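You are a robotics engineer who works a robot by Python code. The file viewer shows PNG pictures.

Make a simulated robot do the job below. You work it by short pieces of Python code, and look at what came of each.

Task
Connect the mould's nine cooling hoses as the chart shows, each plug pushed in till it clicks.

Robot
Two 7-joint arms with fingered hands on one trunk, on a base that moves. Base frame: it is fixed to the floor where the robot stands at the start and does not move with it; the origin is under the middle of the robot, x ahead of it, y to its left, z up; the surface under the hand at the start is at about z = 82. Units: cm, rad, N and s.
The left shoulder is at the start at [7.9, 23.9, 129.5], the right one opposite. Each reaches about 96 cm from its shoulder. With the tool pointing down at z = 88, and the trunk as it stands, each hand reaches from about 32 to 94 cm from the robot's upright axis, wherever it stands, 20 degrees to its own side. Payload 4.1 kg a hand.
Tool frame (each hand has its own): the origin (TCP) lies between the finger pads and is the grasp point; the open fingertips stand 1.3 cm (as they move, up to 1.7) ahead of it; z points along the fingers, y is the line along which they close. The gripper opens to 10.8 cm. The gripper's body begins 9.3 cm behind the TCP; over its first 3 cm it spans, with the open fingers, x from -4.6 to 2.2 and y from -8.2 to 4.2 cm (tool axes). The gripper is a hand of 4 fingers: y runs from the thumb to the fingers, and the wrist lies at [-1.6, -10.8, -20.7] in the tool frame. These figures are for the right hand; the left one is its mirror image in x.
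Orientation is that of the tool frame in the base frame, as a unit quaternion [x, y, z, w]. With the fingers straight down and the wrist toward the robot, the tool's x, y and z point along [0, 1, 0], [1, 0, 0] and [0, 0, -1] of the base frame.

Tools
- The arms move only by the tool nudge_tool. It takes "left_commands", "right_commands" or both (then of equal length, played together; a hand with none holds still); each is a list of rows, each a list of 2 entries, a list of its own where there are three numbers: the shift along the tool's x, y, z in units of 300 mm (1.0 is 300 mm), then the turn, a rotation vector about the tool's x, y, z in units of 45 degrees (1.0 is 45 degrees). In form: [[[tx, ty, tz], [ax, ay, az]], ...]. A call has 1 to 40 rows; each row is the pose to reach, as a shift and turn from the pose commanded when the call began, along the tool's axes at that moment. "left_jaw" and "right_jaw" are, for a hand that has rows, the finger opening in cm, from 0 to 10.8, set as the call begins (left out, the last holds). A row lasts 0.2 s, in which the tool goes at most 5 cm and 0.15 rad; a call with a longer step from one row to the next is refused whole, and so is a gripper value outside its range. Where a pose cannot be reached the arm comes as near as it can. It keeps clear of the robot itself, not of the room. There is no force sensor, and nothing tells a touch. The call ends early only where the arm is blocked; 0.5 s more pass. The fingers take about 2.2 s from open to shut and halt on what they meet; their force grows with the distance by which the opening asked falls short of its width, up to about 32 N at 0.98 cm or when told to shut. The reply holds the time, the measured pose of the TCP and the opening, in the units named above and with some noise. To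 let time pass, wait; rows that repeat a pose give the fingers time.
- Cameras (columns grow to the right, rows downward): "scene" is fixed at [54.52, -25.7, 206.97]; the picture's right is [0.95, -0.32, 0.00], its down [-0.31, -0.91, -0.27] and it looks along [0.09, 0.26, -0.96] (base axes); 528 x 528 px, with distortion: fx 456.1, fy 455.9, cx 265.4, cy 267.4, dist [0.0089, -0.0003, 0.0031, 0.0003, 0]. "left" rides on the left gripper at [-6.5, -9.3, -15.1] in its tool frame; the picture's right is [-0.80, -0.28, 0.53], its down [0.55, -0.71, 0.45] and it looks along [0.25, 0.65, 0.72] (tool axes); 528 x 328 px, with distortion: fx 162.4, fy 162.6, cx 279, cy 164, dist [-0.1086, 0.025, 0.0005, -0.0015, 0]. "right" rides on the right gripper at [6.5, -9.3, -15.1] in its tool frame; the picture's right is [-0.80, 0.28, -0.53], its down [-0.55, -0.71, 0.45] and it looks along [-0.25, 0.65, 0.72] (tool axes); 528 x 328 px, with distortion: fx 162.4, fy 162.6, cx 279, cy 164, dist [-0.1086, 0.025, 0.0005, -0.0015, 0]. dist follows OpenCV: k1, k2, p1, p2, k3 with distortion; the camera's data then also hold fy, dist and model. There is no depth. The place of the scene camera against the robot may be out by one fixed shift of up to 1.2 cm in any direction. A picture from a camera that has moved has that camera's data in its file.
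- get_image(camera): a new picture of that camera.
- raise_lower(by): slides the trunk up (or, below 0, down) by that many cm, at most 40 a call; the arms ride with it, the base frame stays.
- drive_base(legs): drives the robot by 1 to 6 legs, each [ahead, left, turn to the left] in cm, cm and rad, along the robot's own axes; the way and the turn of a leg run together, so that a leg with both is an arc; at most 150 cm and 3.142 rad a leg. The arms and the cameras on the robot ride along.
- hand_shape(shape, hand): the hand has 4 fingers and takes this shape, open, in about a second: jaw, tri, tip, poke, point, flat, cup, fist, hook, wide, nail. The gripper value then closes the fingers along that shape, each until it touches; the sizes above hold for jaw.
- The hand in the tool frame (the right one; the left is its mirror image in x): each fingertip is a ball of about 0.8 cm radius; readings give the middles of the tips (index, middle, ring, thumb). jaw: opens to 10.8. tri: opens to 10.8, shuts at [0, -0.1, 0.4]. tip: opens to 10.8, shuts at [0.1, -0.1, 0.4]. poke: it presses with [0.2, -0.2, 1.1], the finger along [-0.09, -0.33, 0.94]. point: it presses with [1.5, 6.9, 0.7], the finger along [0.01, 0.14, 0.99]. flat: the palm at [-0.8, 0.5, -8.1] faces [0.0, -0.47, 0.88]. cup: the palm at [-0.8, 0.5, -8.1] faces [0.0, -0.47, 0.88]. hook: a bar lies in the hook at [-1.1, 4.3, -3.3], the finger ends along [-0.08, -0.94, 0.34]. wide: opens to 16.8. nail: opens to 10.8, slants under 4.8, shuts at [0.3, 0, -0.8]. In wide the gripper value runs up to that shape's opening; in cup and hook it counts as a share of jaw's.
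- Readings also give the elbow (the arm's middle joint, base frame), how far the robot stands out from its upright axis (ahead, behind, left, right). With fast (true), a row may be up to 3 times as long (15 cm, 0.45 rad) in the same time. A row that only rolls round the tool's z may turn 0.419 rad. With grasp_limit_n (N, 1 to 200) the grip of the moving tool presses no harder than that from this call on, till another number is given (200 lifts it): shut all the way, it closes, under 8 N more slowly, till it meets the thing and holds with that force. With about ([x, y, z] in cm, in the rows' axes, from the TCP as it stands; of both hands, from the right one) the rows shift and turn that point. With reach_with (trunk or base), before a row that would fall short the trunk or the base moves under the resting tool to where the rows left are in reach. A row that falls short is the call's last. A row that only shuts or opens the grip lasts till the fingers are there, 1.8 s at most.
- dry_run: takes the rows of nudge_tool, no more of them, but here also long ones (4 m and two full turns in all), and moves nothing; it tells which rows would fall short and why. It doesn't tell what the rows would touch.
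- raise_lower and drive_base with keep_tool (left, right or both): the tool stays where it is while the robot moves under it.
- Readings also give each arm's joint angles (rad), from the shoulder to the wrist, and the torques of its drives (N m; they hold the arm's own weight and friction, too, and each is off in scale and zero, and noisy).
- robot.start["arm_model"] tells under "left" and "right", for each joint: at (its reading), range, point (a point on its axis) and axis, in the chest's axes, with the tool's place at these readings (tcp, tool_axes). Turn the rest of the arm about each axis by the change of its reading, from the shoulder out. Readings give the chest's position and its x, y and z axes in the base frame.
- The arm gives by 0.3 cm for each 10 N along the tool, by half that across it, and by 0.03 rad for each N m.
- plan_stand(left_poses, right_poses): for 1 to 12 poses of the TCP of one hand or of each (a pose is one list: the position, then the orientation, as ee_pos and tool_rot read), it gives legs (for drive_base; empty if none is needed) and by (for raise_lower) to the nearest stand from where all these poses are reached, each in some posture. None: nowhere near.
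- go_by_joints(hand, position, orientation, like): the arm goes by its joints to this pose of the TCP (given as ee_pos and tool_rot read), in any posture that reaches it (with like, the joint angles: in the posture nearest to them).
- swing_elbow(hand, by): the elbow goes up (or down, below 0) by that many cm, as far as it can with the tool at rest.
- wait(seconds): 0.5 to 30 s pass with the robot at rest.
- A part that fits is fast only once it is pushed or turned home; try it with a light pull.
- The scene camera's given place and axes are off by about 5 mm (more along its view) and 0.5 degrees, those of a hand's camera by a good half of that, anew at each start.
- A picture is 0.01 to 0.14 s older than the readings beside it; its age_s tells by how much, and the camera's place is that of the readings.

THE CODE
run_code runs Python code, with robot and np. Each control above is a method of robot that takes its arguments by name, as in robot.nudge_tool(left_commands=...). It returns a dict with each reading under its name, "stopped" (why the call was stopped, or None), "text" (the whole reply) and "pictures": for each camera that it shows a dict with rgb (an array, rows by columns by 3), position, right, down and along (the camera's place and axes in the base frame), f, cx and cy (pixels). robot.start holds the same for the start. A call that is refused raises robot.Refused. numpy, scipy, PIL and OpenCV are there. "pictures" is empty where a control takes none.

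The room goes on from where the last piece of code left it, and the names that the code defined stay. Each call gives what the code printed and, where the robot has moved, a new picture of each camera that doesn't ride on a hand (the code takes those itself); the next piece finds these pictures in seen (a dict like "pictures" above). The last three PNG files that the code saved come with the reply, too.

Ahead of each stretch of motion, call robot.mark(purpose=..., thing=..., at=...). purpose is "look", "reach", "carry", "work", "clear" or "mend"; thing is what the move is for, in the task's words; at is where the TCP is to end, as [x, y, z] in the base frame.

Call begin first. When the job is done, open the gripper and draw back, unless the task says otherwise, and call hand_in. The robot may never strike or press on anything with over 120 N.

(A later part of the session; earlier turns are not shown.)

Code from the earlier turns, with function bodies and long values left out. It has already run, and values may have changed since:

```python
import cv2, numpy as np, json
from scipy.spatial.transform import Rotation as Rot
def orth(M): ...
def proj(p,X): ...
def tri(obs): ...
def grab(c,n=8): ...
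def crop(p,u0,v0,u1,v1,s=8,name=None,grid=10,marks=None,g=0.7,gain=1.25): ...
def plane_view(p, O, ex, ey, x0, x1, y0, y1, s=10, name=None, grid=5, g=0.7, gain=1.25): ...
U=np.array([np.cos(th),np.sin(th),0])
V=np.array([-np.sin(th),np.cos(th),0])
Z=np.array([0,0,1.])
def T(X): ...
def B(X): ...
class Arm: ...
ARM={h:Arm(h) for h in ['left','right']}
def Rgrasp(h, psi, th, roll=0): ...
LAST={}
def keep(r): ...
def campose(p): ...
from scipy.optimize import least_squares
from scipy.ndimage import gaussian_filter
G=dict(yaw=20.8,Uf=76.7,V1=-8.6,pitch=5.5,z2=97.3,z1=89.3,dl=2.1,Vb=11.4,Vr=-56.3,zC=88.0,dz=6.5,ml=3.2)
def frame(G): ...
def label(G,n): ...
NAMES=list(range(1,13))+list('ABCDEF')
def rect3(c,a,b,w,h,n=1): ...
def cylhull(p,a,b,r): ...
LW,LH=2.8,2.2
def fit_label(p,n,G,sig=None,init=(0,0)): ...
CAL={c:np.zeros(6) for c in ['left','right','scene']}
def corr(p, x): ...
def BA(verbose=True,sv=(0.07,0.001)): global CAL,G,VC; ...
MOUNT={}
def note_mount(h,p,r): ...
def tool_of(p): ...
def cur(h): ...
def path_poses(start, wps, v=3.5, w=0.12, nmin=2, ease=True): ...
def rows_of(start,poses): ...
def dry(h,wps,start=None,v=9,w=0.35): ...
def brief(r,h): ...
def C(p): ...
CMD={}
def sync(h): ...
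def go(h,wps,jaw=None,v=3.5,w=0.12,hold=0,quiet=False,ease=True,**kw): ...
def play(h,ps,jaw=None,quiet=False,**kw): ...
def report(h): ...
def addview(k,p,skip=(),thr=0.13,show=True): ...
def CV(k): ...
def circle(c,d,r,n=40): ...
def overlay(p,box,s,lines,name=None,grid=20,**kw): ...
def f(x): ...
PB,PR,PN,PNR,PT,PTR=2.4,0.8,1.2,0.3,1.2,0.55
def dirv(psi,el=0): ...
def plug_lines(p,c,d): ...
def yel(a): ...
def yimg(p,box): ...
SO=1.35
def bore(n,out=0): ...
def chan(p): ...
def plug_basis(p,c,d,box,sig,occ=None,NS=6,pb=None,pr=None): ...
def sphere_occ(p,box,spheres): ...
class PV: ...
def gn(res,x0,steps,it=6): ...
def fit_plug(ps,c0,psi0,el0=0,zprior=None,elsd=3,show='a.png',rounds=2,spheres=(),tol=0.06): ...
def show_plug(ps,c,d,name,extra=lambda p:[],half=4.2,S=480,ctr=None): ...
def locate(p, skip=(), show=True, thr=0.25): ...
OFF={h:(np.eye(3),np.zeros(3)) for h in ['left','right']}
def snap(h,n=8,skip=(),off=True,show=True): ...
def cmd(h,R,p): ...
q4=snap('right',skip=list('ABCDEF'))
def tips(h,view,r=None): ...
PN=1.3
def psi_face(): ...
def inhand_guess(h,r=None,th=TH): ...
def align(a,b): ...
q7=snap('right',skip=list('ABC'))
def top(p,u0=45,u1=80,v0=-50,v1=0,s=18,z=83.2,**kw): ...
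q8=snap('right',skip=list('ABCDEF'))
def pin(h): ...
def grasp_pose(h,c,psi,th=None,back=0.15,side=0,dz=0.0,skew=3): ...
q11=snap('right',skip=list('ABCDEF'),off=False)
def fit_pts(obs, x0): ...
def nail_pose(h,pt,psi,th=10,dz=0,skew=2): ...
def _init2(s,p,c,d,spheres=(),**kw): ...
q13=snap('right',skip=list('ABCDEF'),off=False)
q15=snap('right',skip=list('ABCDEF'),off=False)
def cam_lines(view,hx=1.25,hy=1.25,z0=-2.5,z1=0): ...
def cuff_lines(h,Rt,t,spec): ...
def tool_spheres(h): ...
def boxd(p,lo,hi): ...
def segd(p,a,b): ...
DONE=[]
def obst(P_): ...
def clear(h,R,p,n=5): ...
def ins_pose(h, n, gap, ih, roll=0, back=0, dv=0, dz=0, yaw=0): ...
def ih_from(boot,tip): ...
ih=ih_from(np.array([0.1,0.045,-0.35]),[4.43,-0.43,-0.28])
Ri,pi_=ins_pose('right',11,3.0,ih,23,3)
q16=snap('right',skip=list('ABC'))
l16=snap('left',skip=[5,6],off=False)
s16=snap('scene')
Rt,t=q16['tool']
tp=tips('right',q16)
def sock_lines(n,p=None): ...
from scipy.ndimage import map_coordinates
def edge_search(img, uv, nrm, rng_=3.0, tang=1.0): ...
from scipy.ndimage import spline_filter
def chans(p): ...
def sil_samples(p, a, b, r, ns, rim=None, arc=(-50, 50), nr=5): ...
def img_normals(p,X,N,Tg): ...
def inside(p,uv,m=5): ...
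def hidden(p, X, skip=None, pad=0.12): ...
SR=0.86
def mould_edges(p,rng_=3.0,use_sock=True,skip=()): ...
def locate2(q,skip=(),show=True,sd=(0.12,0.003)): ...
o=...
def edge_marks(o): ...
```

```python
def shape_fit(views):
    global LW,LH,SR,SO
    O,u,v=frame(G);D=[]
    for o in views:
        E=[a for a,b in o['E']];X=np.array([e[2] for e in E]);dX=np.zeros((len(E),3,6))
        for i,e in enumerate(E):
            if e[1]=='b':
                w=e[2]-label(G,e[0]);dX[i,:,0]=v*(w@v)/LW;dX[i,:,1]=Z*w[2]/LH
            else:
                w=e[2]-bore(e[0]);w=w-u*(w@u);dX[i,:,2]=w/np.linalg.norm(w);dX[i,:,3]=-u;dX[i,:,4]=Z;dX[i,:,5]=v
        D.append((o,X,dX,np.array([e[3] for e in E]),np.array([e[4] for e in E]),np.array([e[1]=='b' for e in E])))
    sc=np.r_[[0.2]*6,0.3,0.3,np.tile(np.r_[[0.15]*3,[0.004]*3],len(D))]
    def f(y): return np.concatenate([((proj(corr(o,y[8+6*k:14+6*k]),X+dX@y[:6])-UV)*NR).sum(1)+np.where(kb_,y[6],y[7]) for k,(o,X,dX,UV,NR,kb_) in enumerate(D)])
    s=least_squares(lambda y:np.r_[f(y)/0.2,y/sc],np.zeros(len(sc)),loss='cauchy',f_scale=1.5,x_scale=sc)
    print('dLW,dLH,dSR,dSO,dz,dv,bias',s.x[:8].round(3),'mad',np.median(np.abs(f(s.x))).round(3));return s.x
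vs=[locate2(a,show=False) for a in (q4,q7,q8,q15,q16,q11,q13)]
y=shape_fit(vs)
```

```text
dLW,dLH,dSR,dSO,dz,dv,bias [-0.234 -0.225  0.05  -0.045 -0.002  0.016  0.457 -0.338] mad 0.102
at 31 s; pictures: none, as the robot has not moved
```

```python
LW,LH,SR,SO=2.58,1.99,0.9,1.3
def rel(X,n):
    O,u,v=frame(G);w=X-bore(n);return np.array([-w@u,w@v,w[2]])
o16=locate2(q16);m16=locate2(l16)
Rt,t=o16['tool']
for nm,a,b in [('tip',(244.6,174.7),(494.8,48.7)),('front',(254.0,180.2),(504,49.6))]:
    X,e=tri([(o16,a),(m16,b)]);print(nm,'gap,left,up',rel(X,11).round(2),e,'tool',(Rt.T@(X-t)).round(2))
def fit_held(h,hv,picks,x0=None,r=None,sd_y=0.05,boot=(0.22,-0.38),sd_b=(0.2,0.12)):
    # plug in the tool frame from picked points, with the sleeve between the fingertips
    r=r or LAST;Rt,t=hv['tool'];sx=1 if h=='right' else -1
    a,b=np.array(r[h+'_fingertips'][0]),np.array(r[h+'_fingertips'][3]);ym=(a[1]+b[1])/2
    def un(x):
        d=np.array([sx*np.cos(x[3])*np.cos(x[4]),np.sin(x[3])*np.cos(x[4]),np.sin(x[4])]);return x[:3]+d*1.9,d
    def res(x):
        c,d=un(x);c=t+Rt@c;d=Rt@d;R=[[(x[1]-ym)/sd_y,(x[0]-sx*boot[0])/sd_b[0],(x[2]-boot[1])/sd_b[1],x[3]/0.2,x[4]/0.3]]
        for p,s_,uv,*w in picks:
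            w=w[0] if w else 0.3
            if s_ is None or isinstance(s_,str):
                a,b=proj(p,c-d*2),proj(p,c+d*2);n=np.array([-(b-a)[1],(b-a)[0]]);R.append([(np.array(uv)-a)@n/np.linalg.norm(n)/w])
            else: R.append((proj(p,c+d*s_)-uv)/w)
        return np.concatenate(R)
    s=least_squares(res,[sx*boot[0],ym,boot[1],0,0],x_scale=[.1,.1,.1,.02,.02]);c,d=un(s.x)
    print('boot',s.x[:3].round(2),'yaw,pitch',np.degrees(s.x[3:]).round(1),'tip',(c+d*(PB/2+PN)).round(2),'res',s.fun.round(1))
    return c,d
ih=fit_held('right',o16,[(o16,2.5,(244.6,174.7)),(o16,1.2,(254.0,180.2)),(o16,None,(271.8,190.0),0.5),(m16,2.5,(494.8,48.7)),(m16,1.2,(504,49.6),0.5)])
c,d=t+Rt@ih[0],Rt@ih[1];print(rel(c+d*2.5,11).round(2),T(d).round(3))
show_plug([o16,m16],c,d,'a.png',extra=lambda p:sock_lines(11),S=800,ctr=bore(11,3.2),half=4.2)
```

```text
right edges 24 34 mad 0.09 corr [-0.02  0.05 -0.13] [-5.3  3.6 -3.9] bias [ 0.37 -0.26]
  left edges 118 0 mad 0.08 corr [-0.05 -0.01 -0.01] [-0.2  0.7 -0. ] bias [0.24 0.  ]
tip gap,left,up [ 3.04 -0.14  0.52] [array([-0.83,  0.16]), array([ 0.82, -0.26])] tool [ 4.51 -0.43 -0.88]
front gap,left,up [ 4.3  -0.15  0.33] [array([ 0.27, -0.06]), array([-0.3,  0.1])] tool [ 3.25 -0.23 -0.79]
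boot [ 0.14  0.09 -0.51] yaw,pitch [-5.7 -3.9] tip [ 4.51 -0.35 -0.81] res [ 0.6 -0.4 -1.1 -0.5 -0.2 -2.7 -0.4  0.9  0.8  0.3  2.6  0.3 -1.   1.1]
[ 3.04 -0.18  0.41] [ 0.993 -0.031  0.116]
at 31 s; pictures: a.png
```

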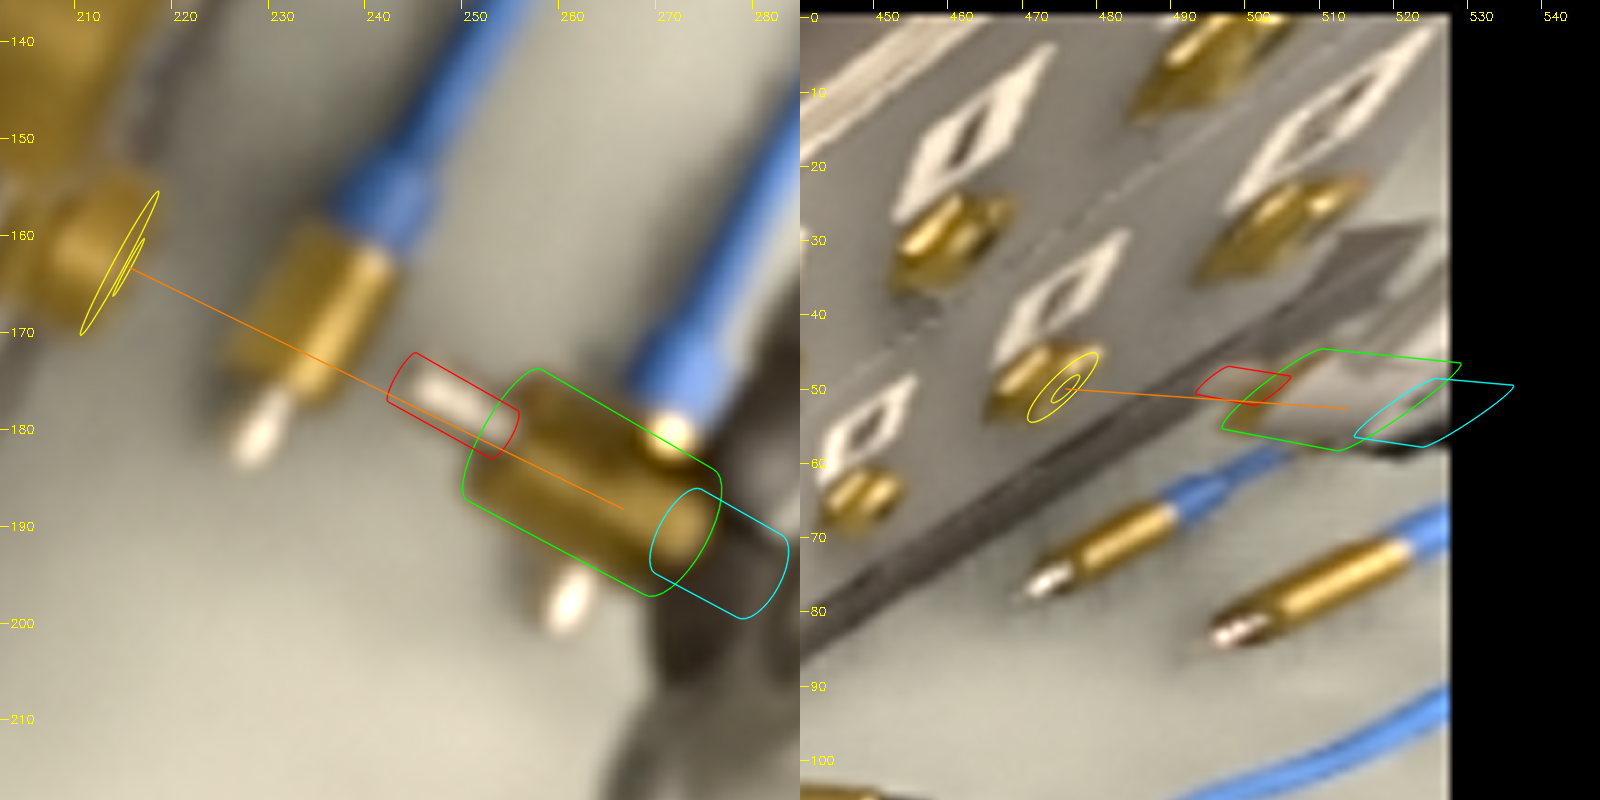

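```python
def set_off(h,o):
    Rt,t=o['tool'];OFF[h]=(Rt@CMD[h][0].T,t-CMD[h][1]);print('  off',T(OFF[h][1]).round(2),(T(Rot.from_matrix(OFF[h][0]).as_rotvec())*1000).round(1))
def snap(h,n=8,skip=(),off=True,show=True):
    p=grab(h,n)
    if h=='scene': return C(p)
    note_mount(h,p,LAST);q=locate2(C(p),skip,show);q['raw']=p
    if off: set_off(h,q)
    return q
set_off('right',o16)
O,u,v=frame(G)
tip_t=np.array([4.51,-0.39,-0.85]);ih=ih_from(np.array([0.14,0.09,-0.51]),tip_t)
Rt,t=o16['tool'];Rn=Rot.from_rotvec(v*np.radians(1.0)).as_matrix()@Rot.from_rotvec(Z*np.radians(1.5)).as_matrix()@Rt
print(T(Rn@ih[1]))
def at_tip(R,n,gap,tip_t,dv=0,dz=0): return R,bore(n,gap)+v*dv+Z*dz-R@tip_t
Rb,pb=Rn,bore(11,3.1)-Rn@(ih[0]-ih[1]*1.9);print(clear('right',Rb,pb),clear('right',*at_tip(Rn,11,-0.6,tip_t)))
r=go('right',[cmd('right',*at_tip(Rn,11,0.4,tip_t))],v=0.8)
q17=snap('right',off=False);l17=snap('left',off=False)
Rt,t=at_tip(Rn,11,0.4,tip_t)
show_plug([q17,l17],t+Rt@ih[0],Rt@ih[1],'a.png',extra=lambda p:sock_lines(11),S=800,ctr=bore(11,1.2),half=3.2)
```

```text
off [-0.13  0.16  0.06] [ 4.3 11.4  3.8]
[9.93695155e-01 2.02317946e-05 1.12115741e-01]
[(0.68, 'thenar', 's5'), (1.09, 'bracket', 'top'), (1.41, 'cam', 'ring'), (1.55, 'mcp', 's6'), (1.63, 'wrist', 's5')] [(0.78, 'bracket', 'top'), (1.12, 'cam', 'top'), (1.32, 'thenar', 's5'), (2.18, 'wrist', 's5'), (2.38, 'mcp', 's6')]
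NOTE ["right joints allow a turn about the tool's z of: [3.84, -1.92]"]
right t 32.6 T [ 70.34 -30.75  88.49] err [-0.27 -0.    0.12] [-0.16  0.03 -0.01] [ 1. -1. -1.] w 0.45 tips [0.28, 1.25, -0.73] [0.19, -1.13, -0.74] 
  q [1.44, 0.6, -1.41, 1.14, -1.7, 1.58, -0.66] tau [24.19, 7.0, 8.31, 0.16, 0.41, 0.06, -0.14] chest z 118.5
  right no edges
  left edges 118 0 mad 0.07 corr [-0.08 -0.07  0.01] [-0.5  0.4 -1.1] bias [0.21 0.  ]
at 33 s; pictures: scene, a.png
```

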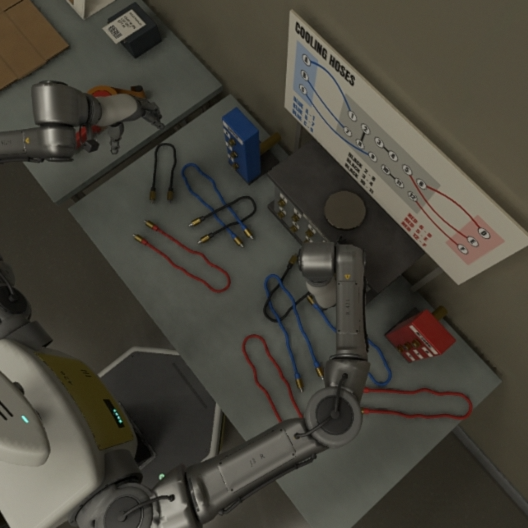

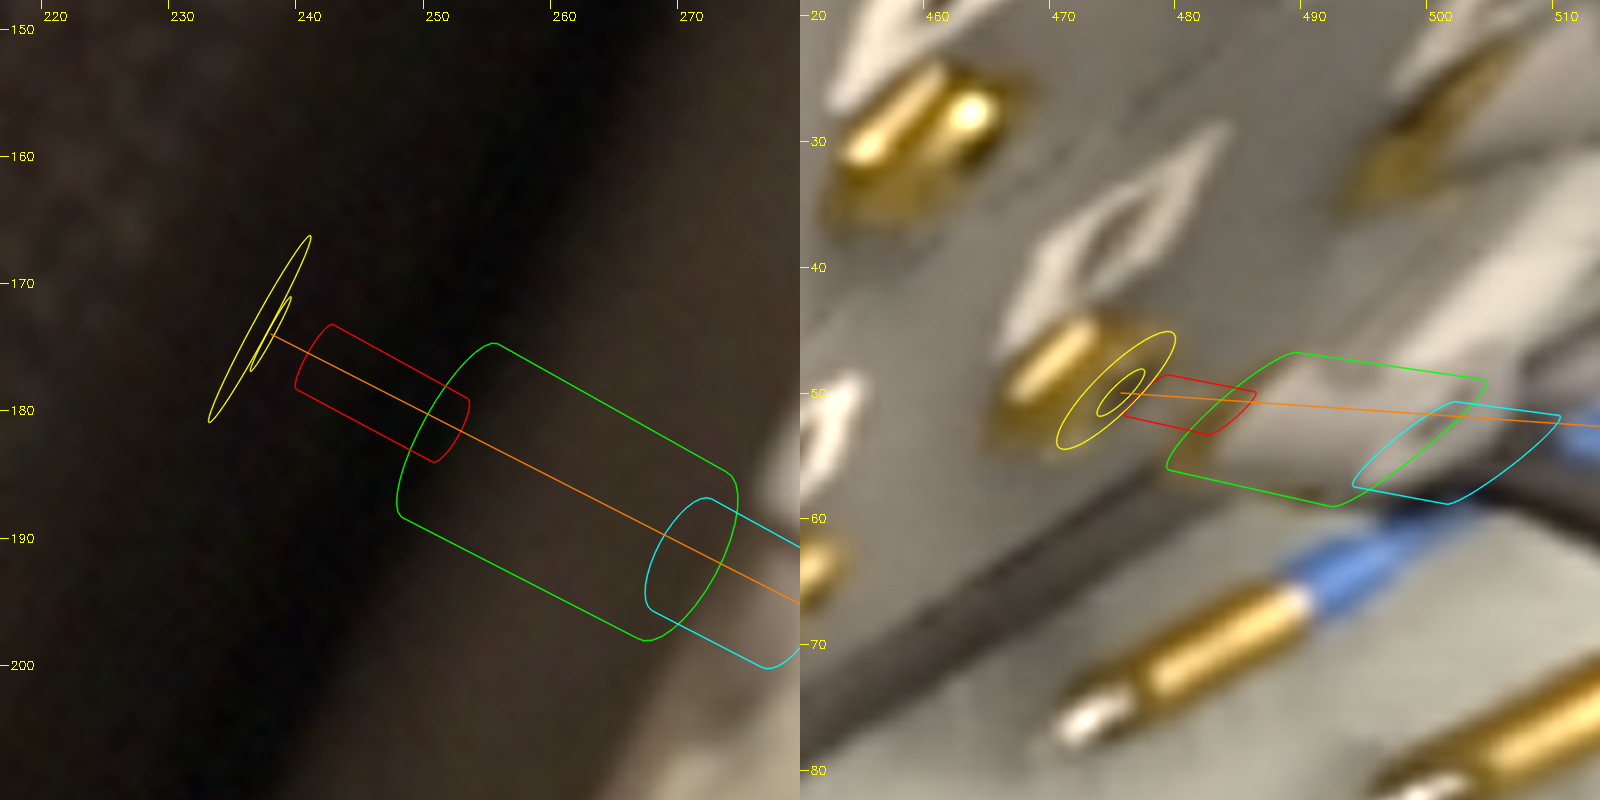

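```python
def force(h,r,r0):
    A=ARM[h];x,Rx,pts,axs=A.fk(np.array(r[h+'_joint angles']));Rc=orth(np.array(r['chest axes']).T)
    Jv=np.cross(axs,x-pts)/100@Rc.T;dt=np.array(r[h+'_joint torques'])-np.array(r0[h+'_joint torques'])
    w=1/np.array([.6,.6,.5,.5,.2,.2,.15]);F=np.linalg.lstsq(Jv*w[:,None],dt*w,rcond=None)[0]
    return T(F).round(1)   # force the hand puts on the world: U,V,Z
def play(h,ps,jaw=None,quiet=False,**kw):
    while ps:
        part,ps=ps[:40],ps[40:]
        a={h+'_commands':rows_of(CMD[h],part)}
        if jaw is not None:a[h+'_jaw']=jaw
        r=keep(robot.nudge_tool(**a,**kw));CMD[h]=part[-1]
        extra=[l for l in r['text'].split('\n') if not l.startswith(('time_s','left_','right_','trunk travel','robot x','stands out','chest')) and 'allow a turn' not in l]
        if extra: print('NOTE',extra)
        if r['stopped']: print('STOPPED',r['stopped']);sync(h);break
    if not quiet: report(h)
    return r
r0=dict(LAST)
robot.mark(purpose='work',thing='black hose plug into socket 11',at=pb.round(1).tolist())
r=go('right',[cmd('right',*at_tip(Rn,11,-0.1,tip_t)),cmd('right',*at_tip(Rn,11,-0.7,tip_t,dz=0.12))],v=0.35,ease=False)
print('F',force('right',r,r0))
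l18=snap('left',off=False,show=False)
Rt,t=at_tip(Rn,11,-0.7,tip_t,dz=0.12)
show_plug([l17,l18],t+Rt@ih[0],Rt@ih[1],'a.png',extra=lambda p:sock_lines(11),S=700,ctr=bore(11,1.2),half=3.2)
```

```text
right t 33.9 T [ 71.33 -30.7   88.49] err [-0.35  0.09 -0.02] [-0.3   0.01 -0.11] [2. 4. 3.] w 0.4 tips [0.28, 1.25, -0.73] [0.19, -1.13, -0.74] 
  q [1.44, 0.58, -1.41, 1.09, -1.69, 1.58, -0.7] tau [26.13, 9.46, 9.18, -2.27, -0.54, -0.77, 0.08] chest z 118.52
F [ 6.  -1.   1.4]
at 34 s; pictures: scene, a.png
```

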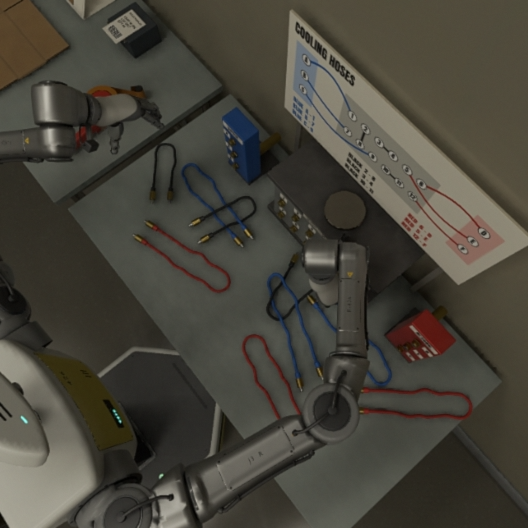

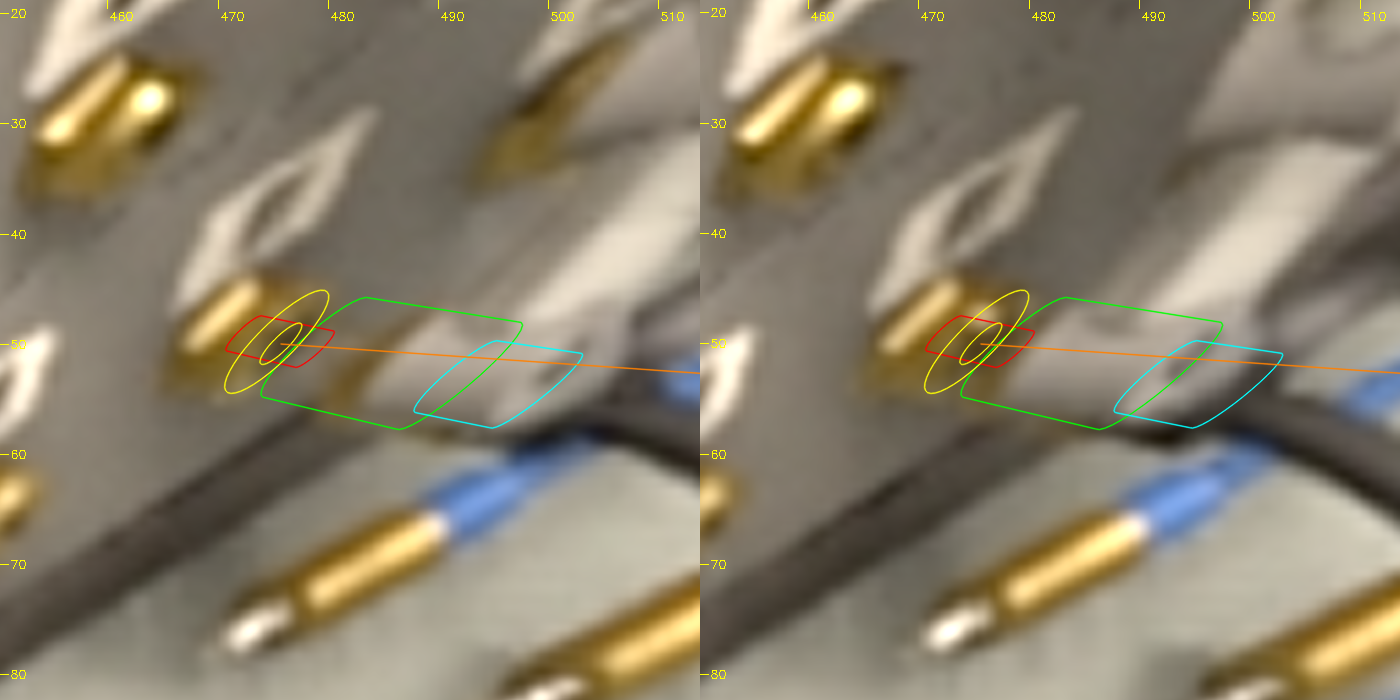

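```python
def at_boot(R,n,gap,ih): return R,bore(n,gap+PN+PB+0.7)-R@(ih[0]-ih[1]*1.9)
r=go('right',[cmd('right',*at_boot(Rn,11,-PN-0.35,ih))],v=0.3,ease=False)
print('F',force('right',r,r0))
l19=snap('left',off=False,show=False)
show_plug([l18,l19],bore(11,PB/2),u,'a.png',extra=lambda p:sock_lines(11),S=700,ctr=bore(11,1.2),half=3.2)
```

```text
right t 35.2 T [ 72.08 -30.73  88.91] err [-0.46  0.02 -0.  ] [-0.54  0.06 -0.03] [1. 6. 5.] w 0.36 tips [0.27, 1.11, -0.69] [0.19, -1.13, -0.74] 
  q [1.44, 0.57, -1.41, 1.04, -1.69, 1.59, -0.74] tau [28.55, 11.33, 9.4, -4.94, -1.91, -2.45, 0.58] chest z 118.37
F [15.6 -0.8  0.7]
at 35 s; pictures: scene, a.png
```

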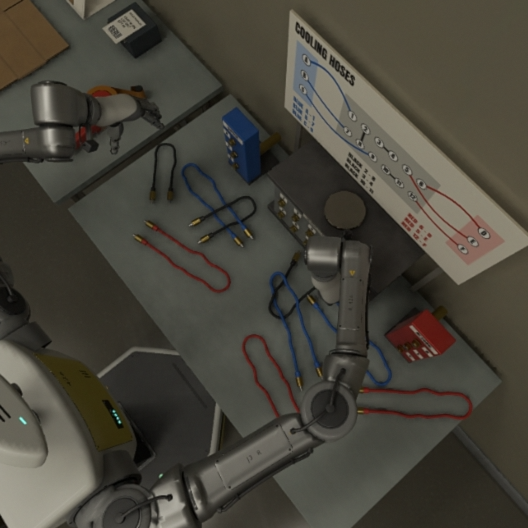

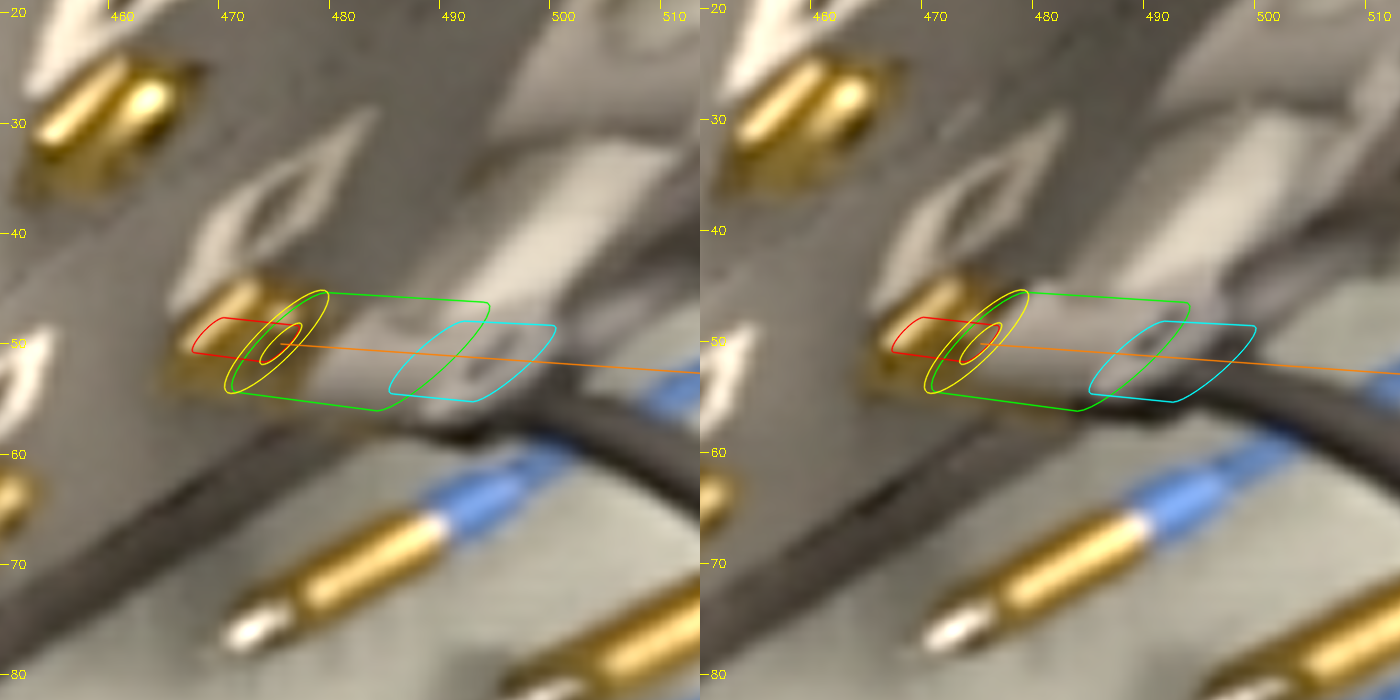

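```python
def shift(h,dU,v_=0.3,**kw):
    R_,p_=CMD[h];return go(h,[(R_,p_+u*dU)],v=v_,ease=False,**kw)
r=shift('right',0.3);print('F',force('right',r,r0))
l20=snap('left',off=False,show=False)
r=shift('right',-1.0,0.5);print('F',force('right',r,r0))
l21=snap('left',off=False,show=False)
show_plug([l20,l21],bore(11,PB/2),u,'a.png',extra=lambda p:sock_lines(11),S=600,ctr=bore(11,1.2),half=3.2)
```

```text
right t 36.2 T [ 72.08 -30.72  88.99] err [-0.82  0.    0.15] [-0.78  0.09 -0.02] [-0. 10.  5.] w 0.33 tips [0.27, 1.11, -0.69] [0.19, -1.13, -0.74] 
  q [1.45, 0.56, -1.41, 1.04, -1.69, 1.59, -0.74] tau [30.45, 11.23, 10.4, -6.06, -2.37, -3.22, 0.7] chest z 118.37
F [19.6  0.3  1.7]
right t 37.3 T [ 71.99 -30.79  89.  ] err [ 0.05 -0.09  0.15] [ 0.18  0.06 -0.01] [2. 1. 0.] w 0.33 tips [0.27, 1.11, -0.69] [0.19, -1.13, -0.74] 
  q [1.45, 0.58, -1.41, 1.07, -1.69, 1.59, -0.71] tau [24.57, 5.77, 8.61, 1.64, 1.47, 0.83, -0.3] chest z 118.53
F [-5.2  0.6  2.5]
at 37 s; pictures: scene, a.png
```

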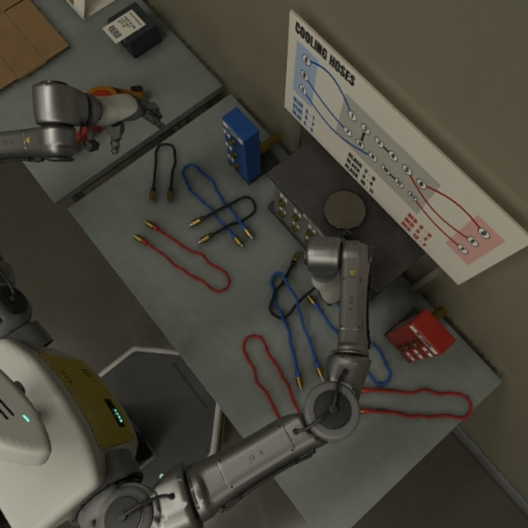

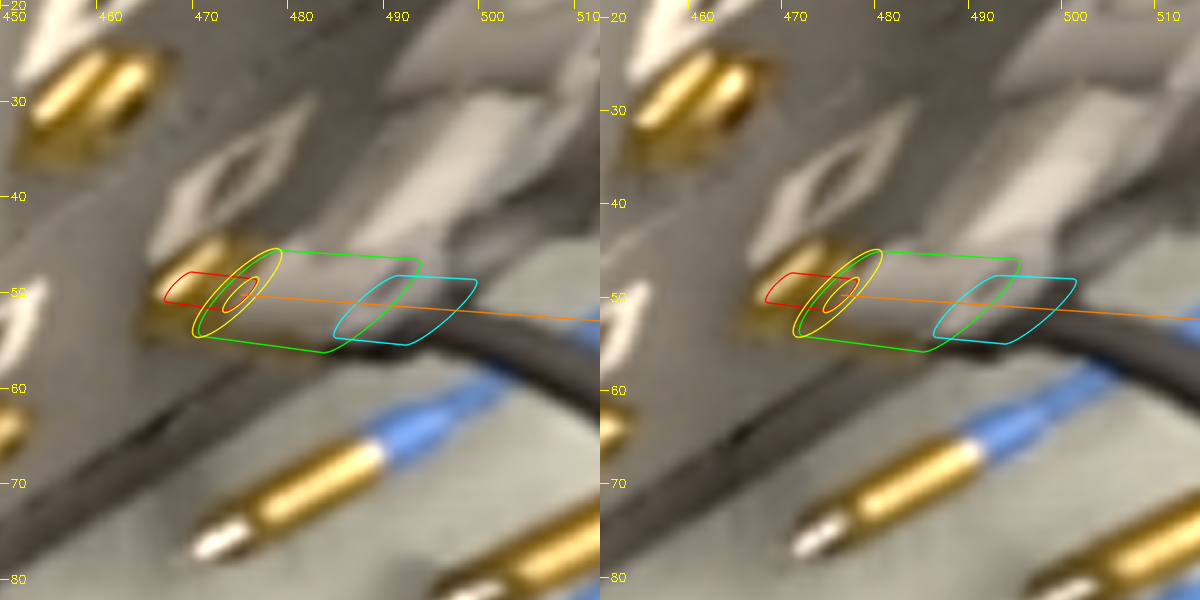

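```python
r=shift('right',-0.3,0.3);print('F',force('right',r,r0))
l22=snap('left',off=False,show=False)
show_plug([l21,l22],bore(11,PB/2),u,'a.png',extra=lambda p:sock_lines(11),S=500,ctr=bore(11,1.2),half=3.2)
```

```text
right t 38.2 T [ 71.84 -30.84  88.98] err [ 0.18 -0.03  0.1 ] [ 0.35 -0.09  0.  ] [ 3. -3. -2.] w 0.33 tips [0.27, 1.11, -0.69] [0.19, -1.13, -0.74] 
  q [1.45, 0.58, -1.41, 1.09, -1.69, 1.58, -0.7] tau [22.35, 4.45, 7.49, 2.67, 2.5, 1.78, -0.54] chest z 118.44
F [-11.1   0.4   1.4]
at 38 s; pictures: scene, a.png
```

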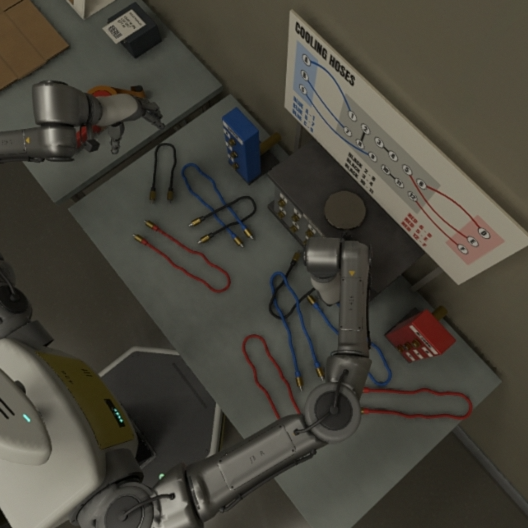

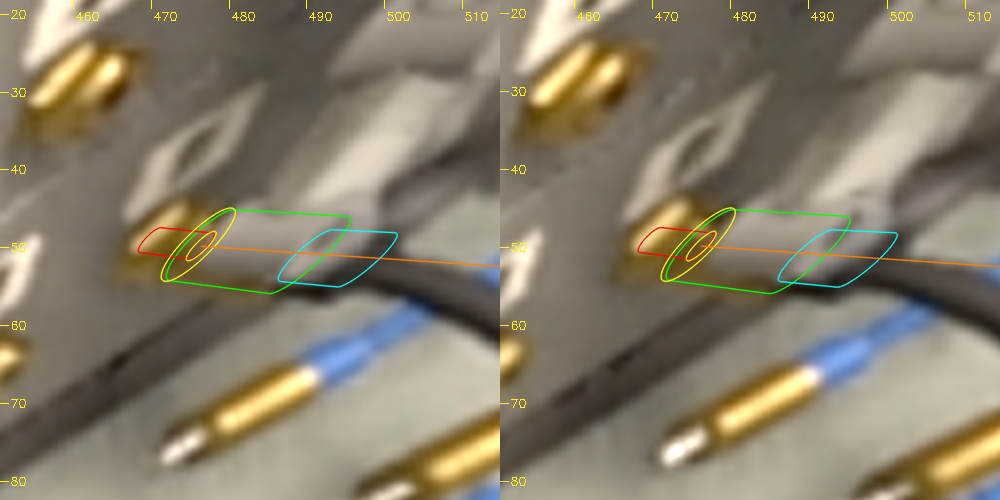

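```python
DONE.append(11)
def release_path(h,wps,relax=0.45,lift=2.8,v_=3.5,w_=0.13):
    R_,p_=CMD[h];p0=p_+u*relax
    return [(R_,p0)]*3+path_poses((R_,p0),[(R_,p0-R_[:,2]*lift-u*0.5)]+wps,v=v_,w=w_)
Rw,pw=Rgrasp('right',100,0),B([63,-53,94])
R_,p_=CMD['right']
ps=release_path('right',[(Rgrasp('right',25,5,15),B([65,-36,96])),(Rw,pw)])
print(len(ps),[clear('right',a,b,1)[0] for a,b in ps[::2]])
print(robot.dry_run(right_commands=rows_of(CMD['right'],ps))['text'])
```

```text
21 [(0.79, 'thenar', 's5'), (0.79, 'thenar', 's5'), (2.03, 'thenar', 's5'), (5.17, 'pip', 's6'), (7.41, 'mcp', 'top'), (7.77, 'mcp', 'top'), (8.35, 'mcp', 'top'), (9.23, 'mcp', 'top'), (10.18, 'pip', 'return'), (8.71, 'ring', 'sE'), (7.65, 'ring', 'sE')]
every row is in reach
right fingertips at the last pose, as now bent (base frame): [[78.4, -26.5, 94.6], [77.9, -28.2, 100.2], [78.6, -29.9, 101.0], [76.6, -27.7, 94.7]]
at 38 s; pictures: scene
```

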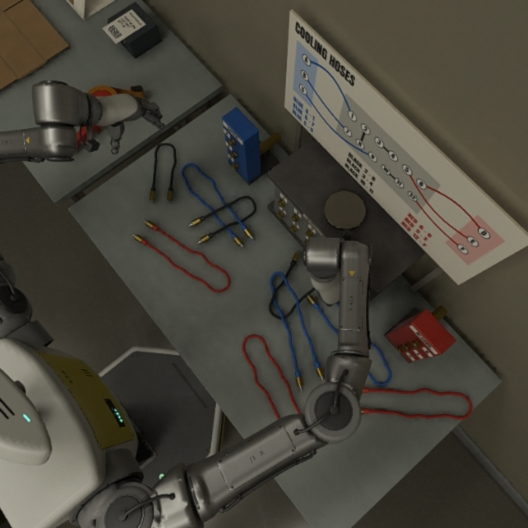

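```python
robot.mark(purpose='clear',thing='black hose plug in socket 11',at=pw.round(1).tolist())
r=play('right',ps,jaw=2.6)
qa=snap('right');la=snap('left',off=True);sa=snap('scene')
show_plug([qa,la,sa],bore(11,PB/2),u,'a.png',extra=lambda p:sock_lines(11),S=560,ctr=bore(11,1.2),half=3.5)
def top(p,u0=30,u1=85,v0=-80,v1=37,s=13,z=83.2,**kw): return plane_view(p,[0,0,z],-V,U,-v1,-v0,u0,u1,s=s,**kw)
top(sa,name='b.png',gain=1.5)
crop(qa,0,30,330,328,s=4,name='c.png',grid=20,gain=1.6)
```

```text
right t 43.7 T [ 62.88 -53.07  93.88] err [-0.14 -0.14 -0.13] [-0.1  -0.01 -0.11] [ 1.  3. -3.] w 2.73 tips [0.05, 2.22, -0.67] [-0.05, -2.1, -0.93] 
  q [1.38, 1.43, -1.52, 1.86, -1.91, 0.75, -2.37] tau [16.1, 6.57, 9.35, -1.2, 0.18, -0.58, -0.11] chest z 118.5
  right edges 58 0 mad 0.06 corr [-0.02 -0.08  0.1 ] [ 5.6  0.3 -0.3] bias [0.39 0.  ]
  off [ 0.05 -0.01 -0.13] [ 2.8 -1.   0.4]
  left edges 118 0 mad 0.08 corr [-0.09 -0.04  0.02] [ 1.3 -1.7  0.9] bias [0.22 0.  ]
  off [-0.02 -0.01  0.1 ] [ 1.4 -1.4  0.9]
at 44 s; pictures: scene, a.png, b.png, c.png
```

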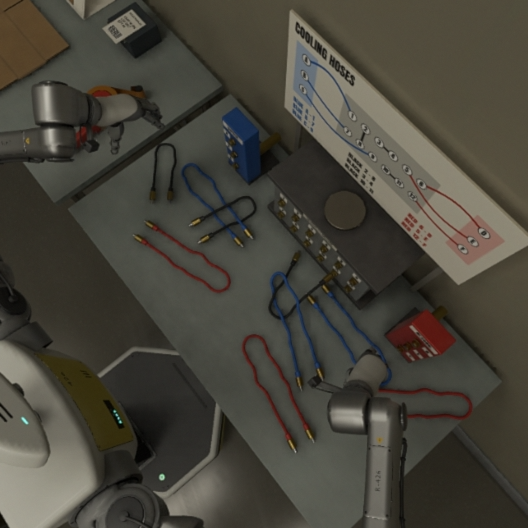

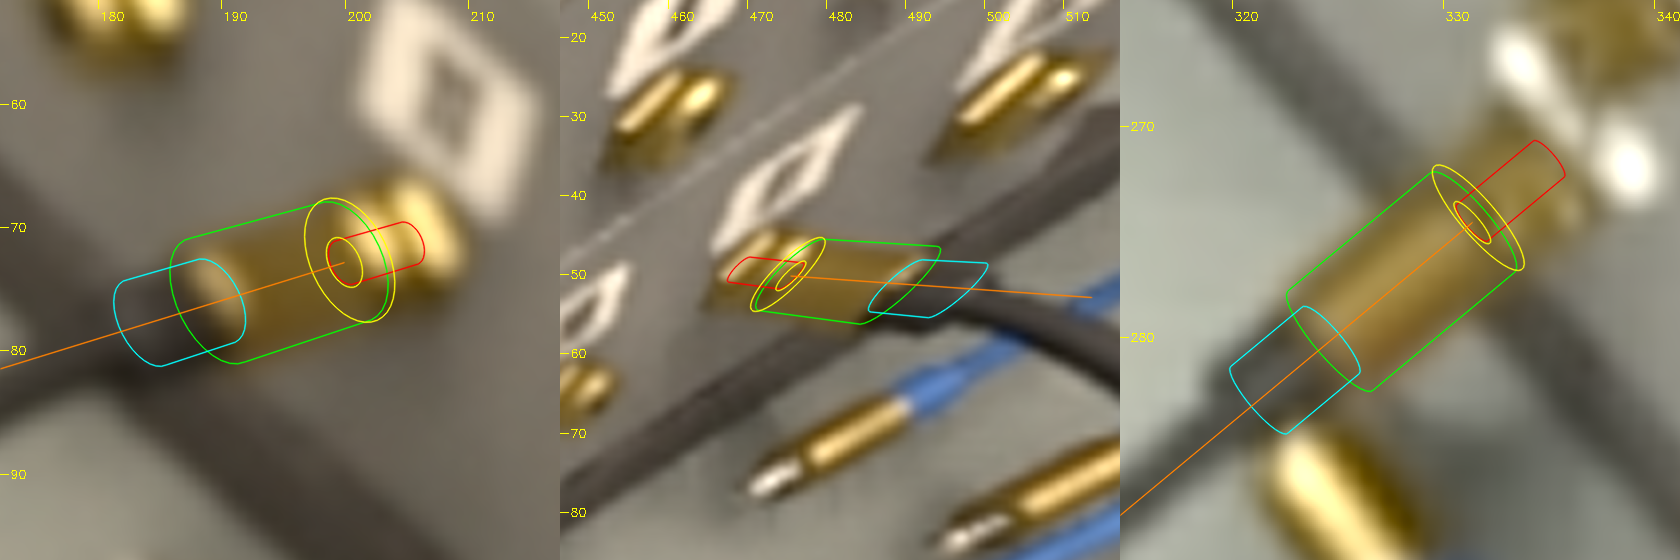

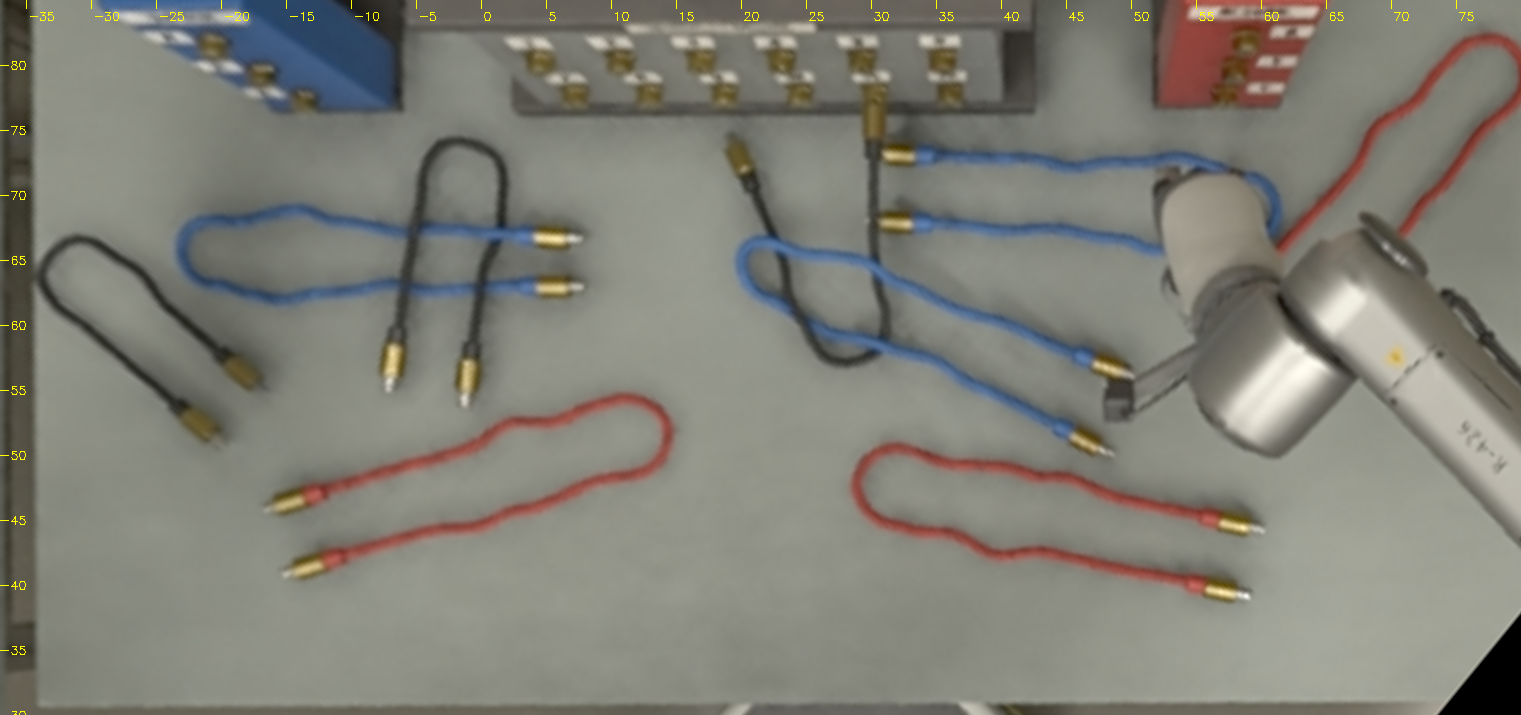

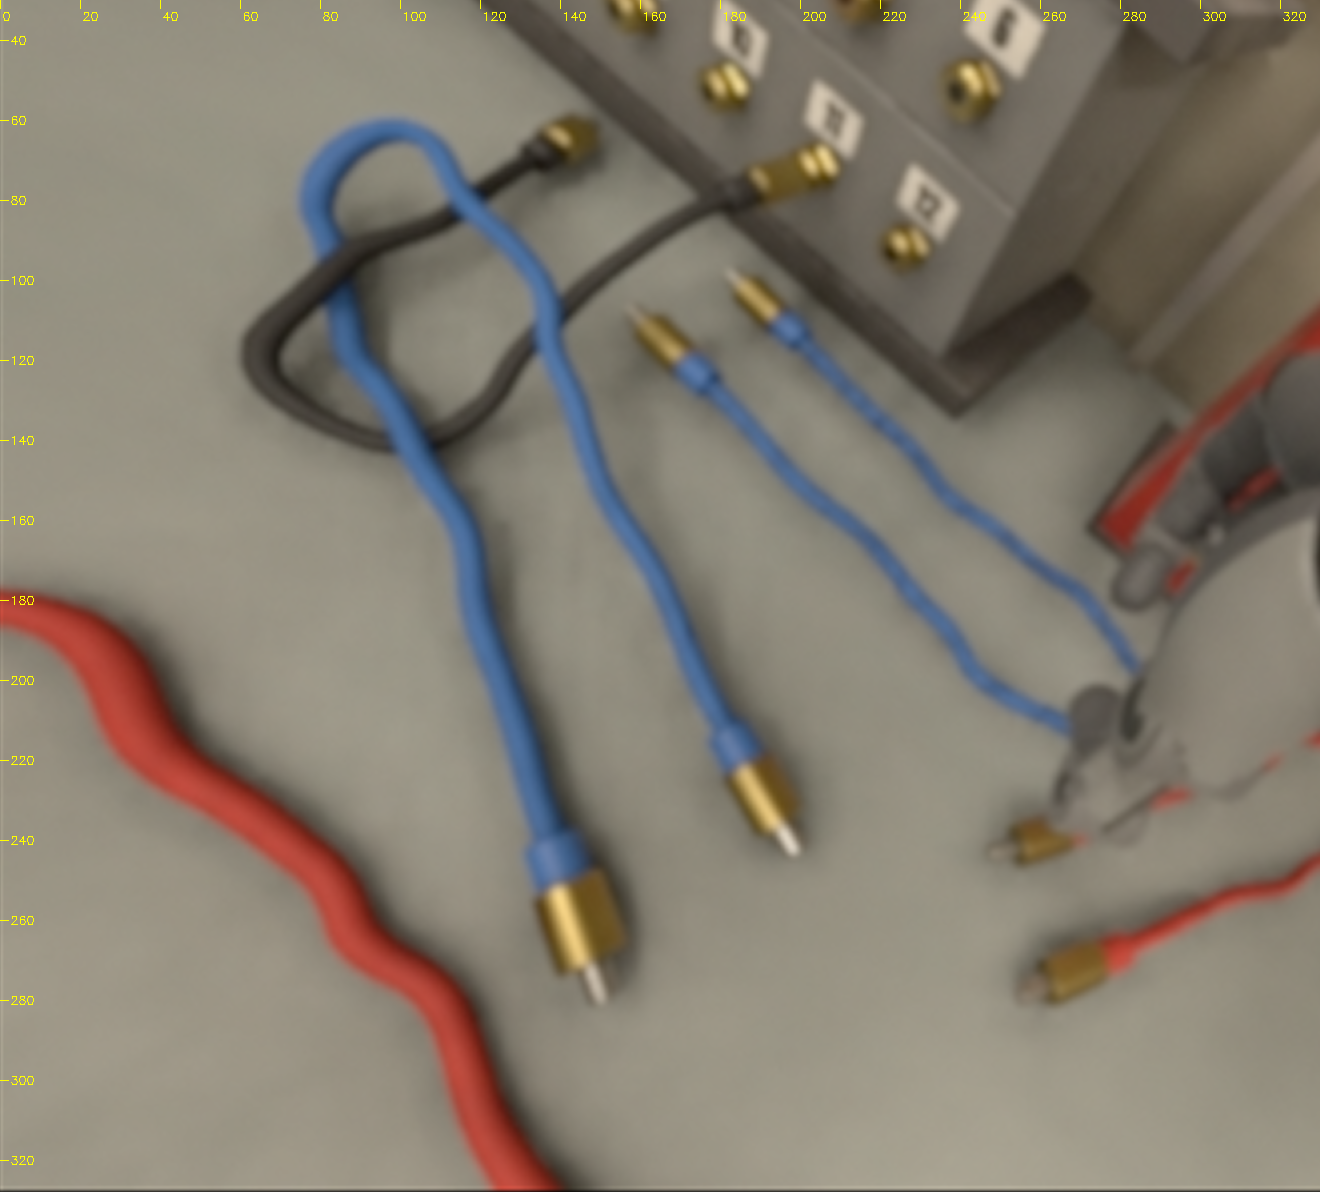

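```python
ZP=83.32
k3a,ps_,el_=fit_plug([qa,la,sa],B([72.8,-19.8,ZP]),25,zprior=(ZP,0.08),elsd=2,show='a.png')
def boot_of(c,psi): return c-dirv(psi)*1.92
for th_,dps in [(15,0),(22,0),(22,-10),(26,-8)]:
    Rg,pg=nail_pose('left',boot_of(k3a,ps_),ps_+dps,th_);print(th_,dps,clear('left',Rg,pg,4))
ihL=ih_from(np.array([-0.14,0.09,-0.5]),[-4.5,-0.39,-0.8])
for roll in (20,25,30): print(roll,clear('left',*ins_pose('left',10,-PN,ihL,roll,4)))
Rg,pg=nail_pose('left',boot_of(k3a,ps_),ps_-8,24)
W=[(Rg,pg-Rg[:,2]*5),(Rg,pg),ins_pose('left',10,3,ihL,25,4),ins_pose('left',10,-2,ihL,25,4)]
print(dry('left',W,CMD['left']))
```

```text
plug [ 72.56 -19.96  83.27  19.06  -2.17] sd [0.02 0.03 0.03 1.31 1.1 ] rms [0.42, 0.4, 0.34]
15 0 [(-1.45, 'cam', 'mould'), (0.59, 'bracket', 'mould'), (0.84, 'thumbIP', 'table'), (1.31, 'dip', 'table')]
22 0 [(0.32, 'cam', 'mould'), (0.82, 'thumbIP', 'table'), (0.9, 'ring', 'table'), (1.15, 'mid', 'table')]
22 -10 [(0.82, 'thumbIP', 'table'), (0.9, 'ring', 'table'), (1.15, 'mid', 'table'), (1.31, 'dip', 'table')]
26 -8 [(0.66, 'ring', 'table'), (0.8, 'thumbIP', 'table'), (1.04, 'mid', 'table'), (1.31, 'dip', 'table')]
20 [(0.36, 'bracket', 'top'), (0.57, 'thenar', 's4'), (0.9, 'cam', 'top'), (1.17, 'wrist', 's4'), (1.25, 'thumbIP', 'p11')]
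25 [(0.29, 'thenar', 's4'), (0.48, 'bracket', 'top'), (0.49, 'cam', 'ring'), (1.32, 'wrist', 's4'), (1.57, 'thumbIP', 'p11')]
30 [(0.14, 'cam', 'ring'), (0.16, 'thenar', 's4'), (0.48, 'bracket', 'top'), (0.74, 'bracket', 'ring'), (1.57, 'wrist', 's4')]
left hand would fall short: row 5, 6, 7, 8, 9 (row 5: joint 6, 7 at its end (1 is at the shoulder); short by 0.7 cm and 0.035 rad; another posture of the arm reaches the last pose; with reach_with the robot looks for a place from which the rows are in reach)
left fingertips at the last pose, as now bent (base frame): [[75.5, 7.0, 85.8], [73.8, 6.2, 85.9], [72.1, 5.6, 86.3], [78.9, -3.6, 91.2]]
at 44 s; pictures: scene, a.png
```

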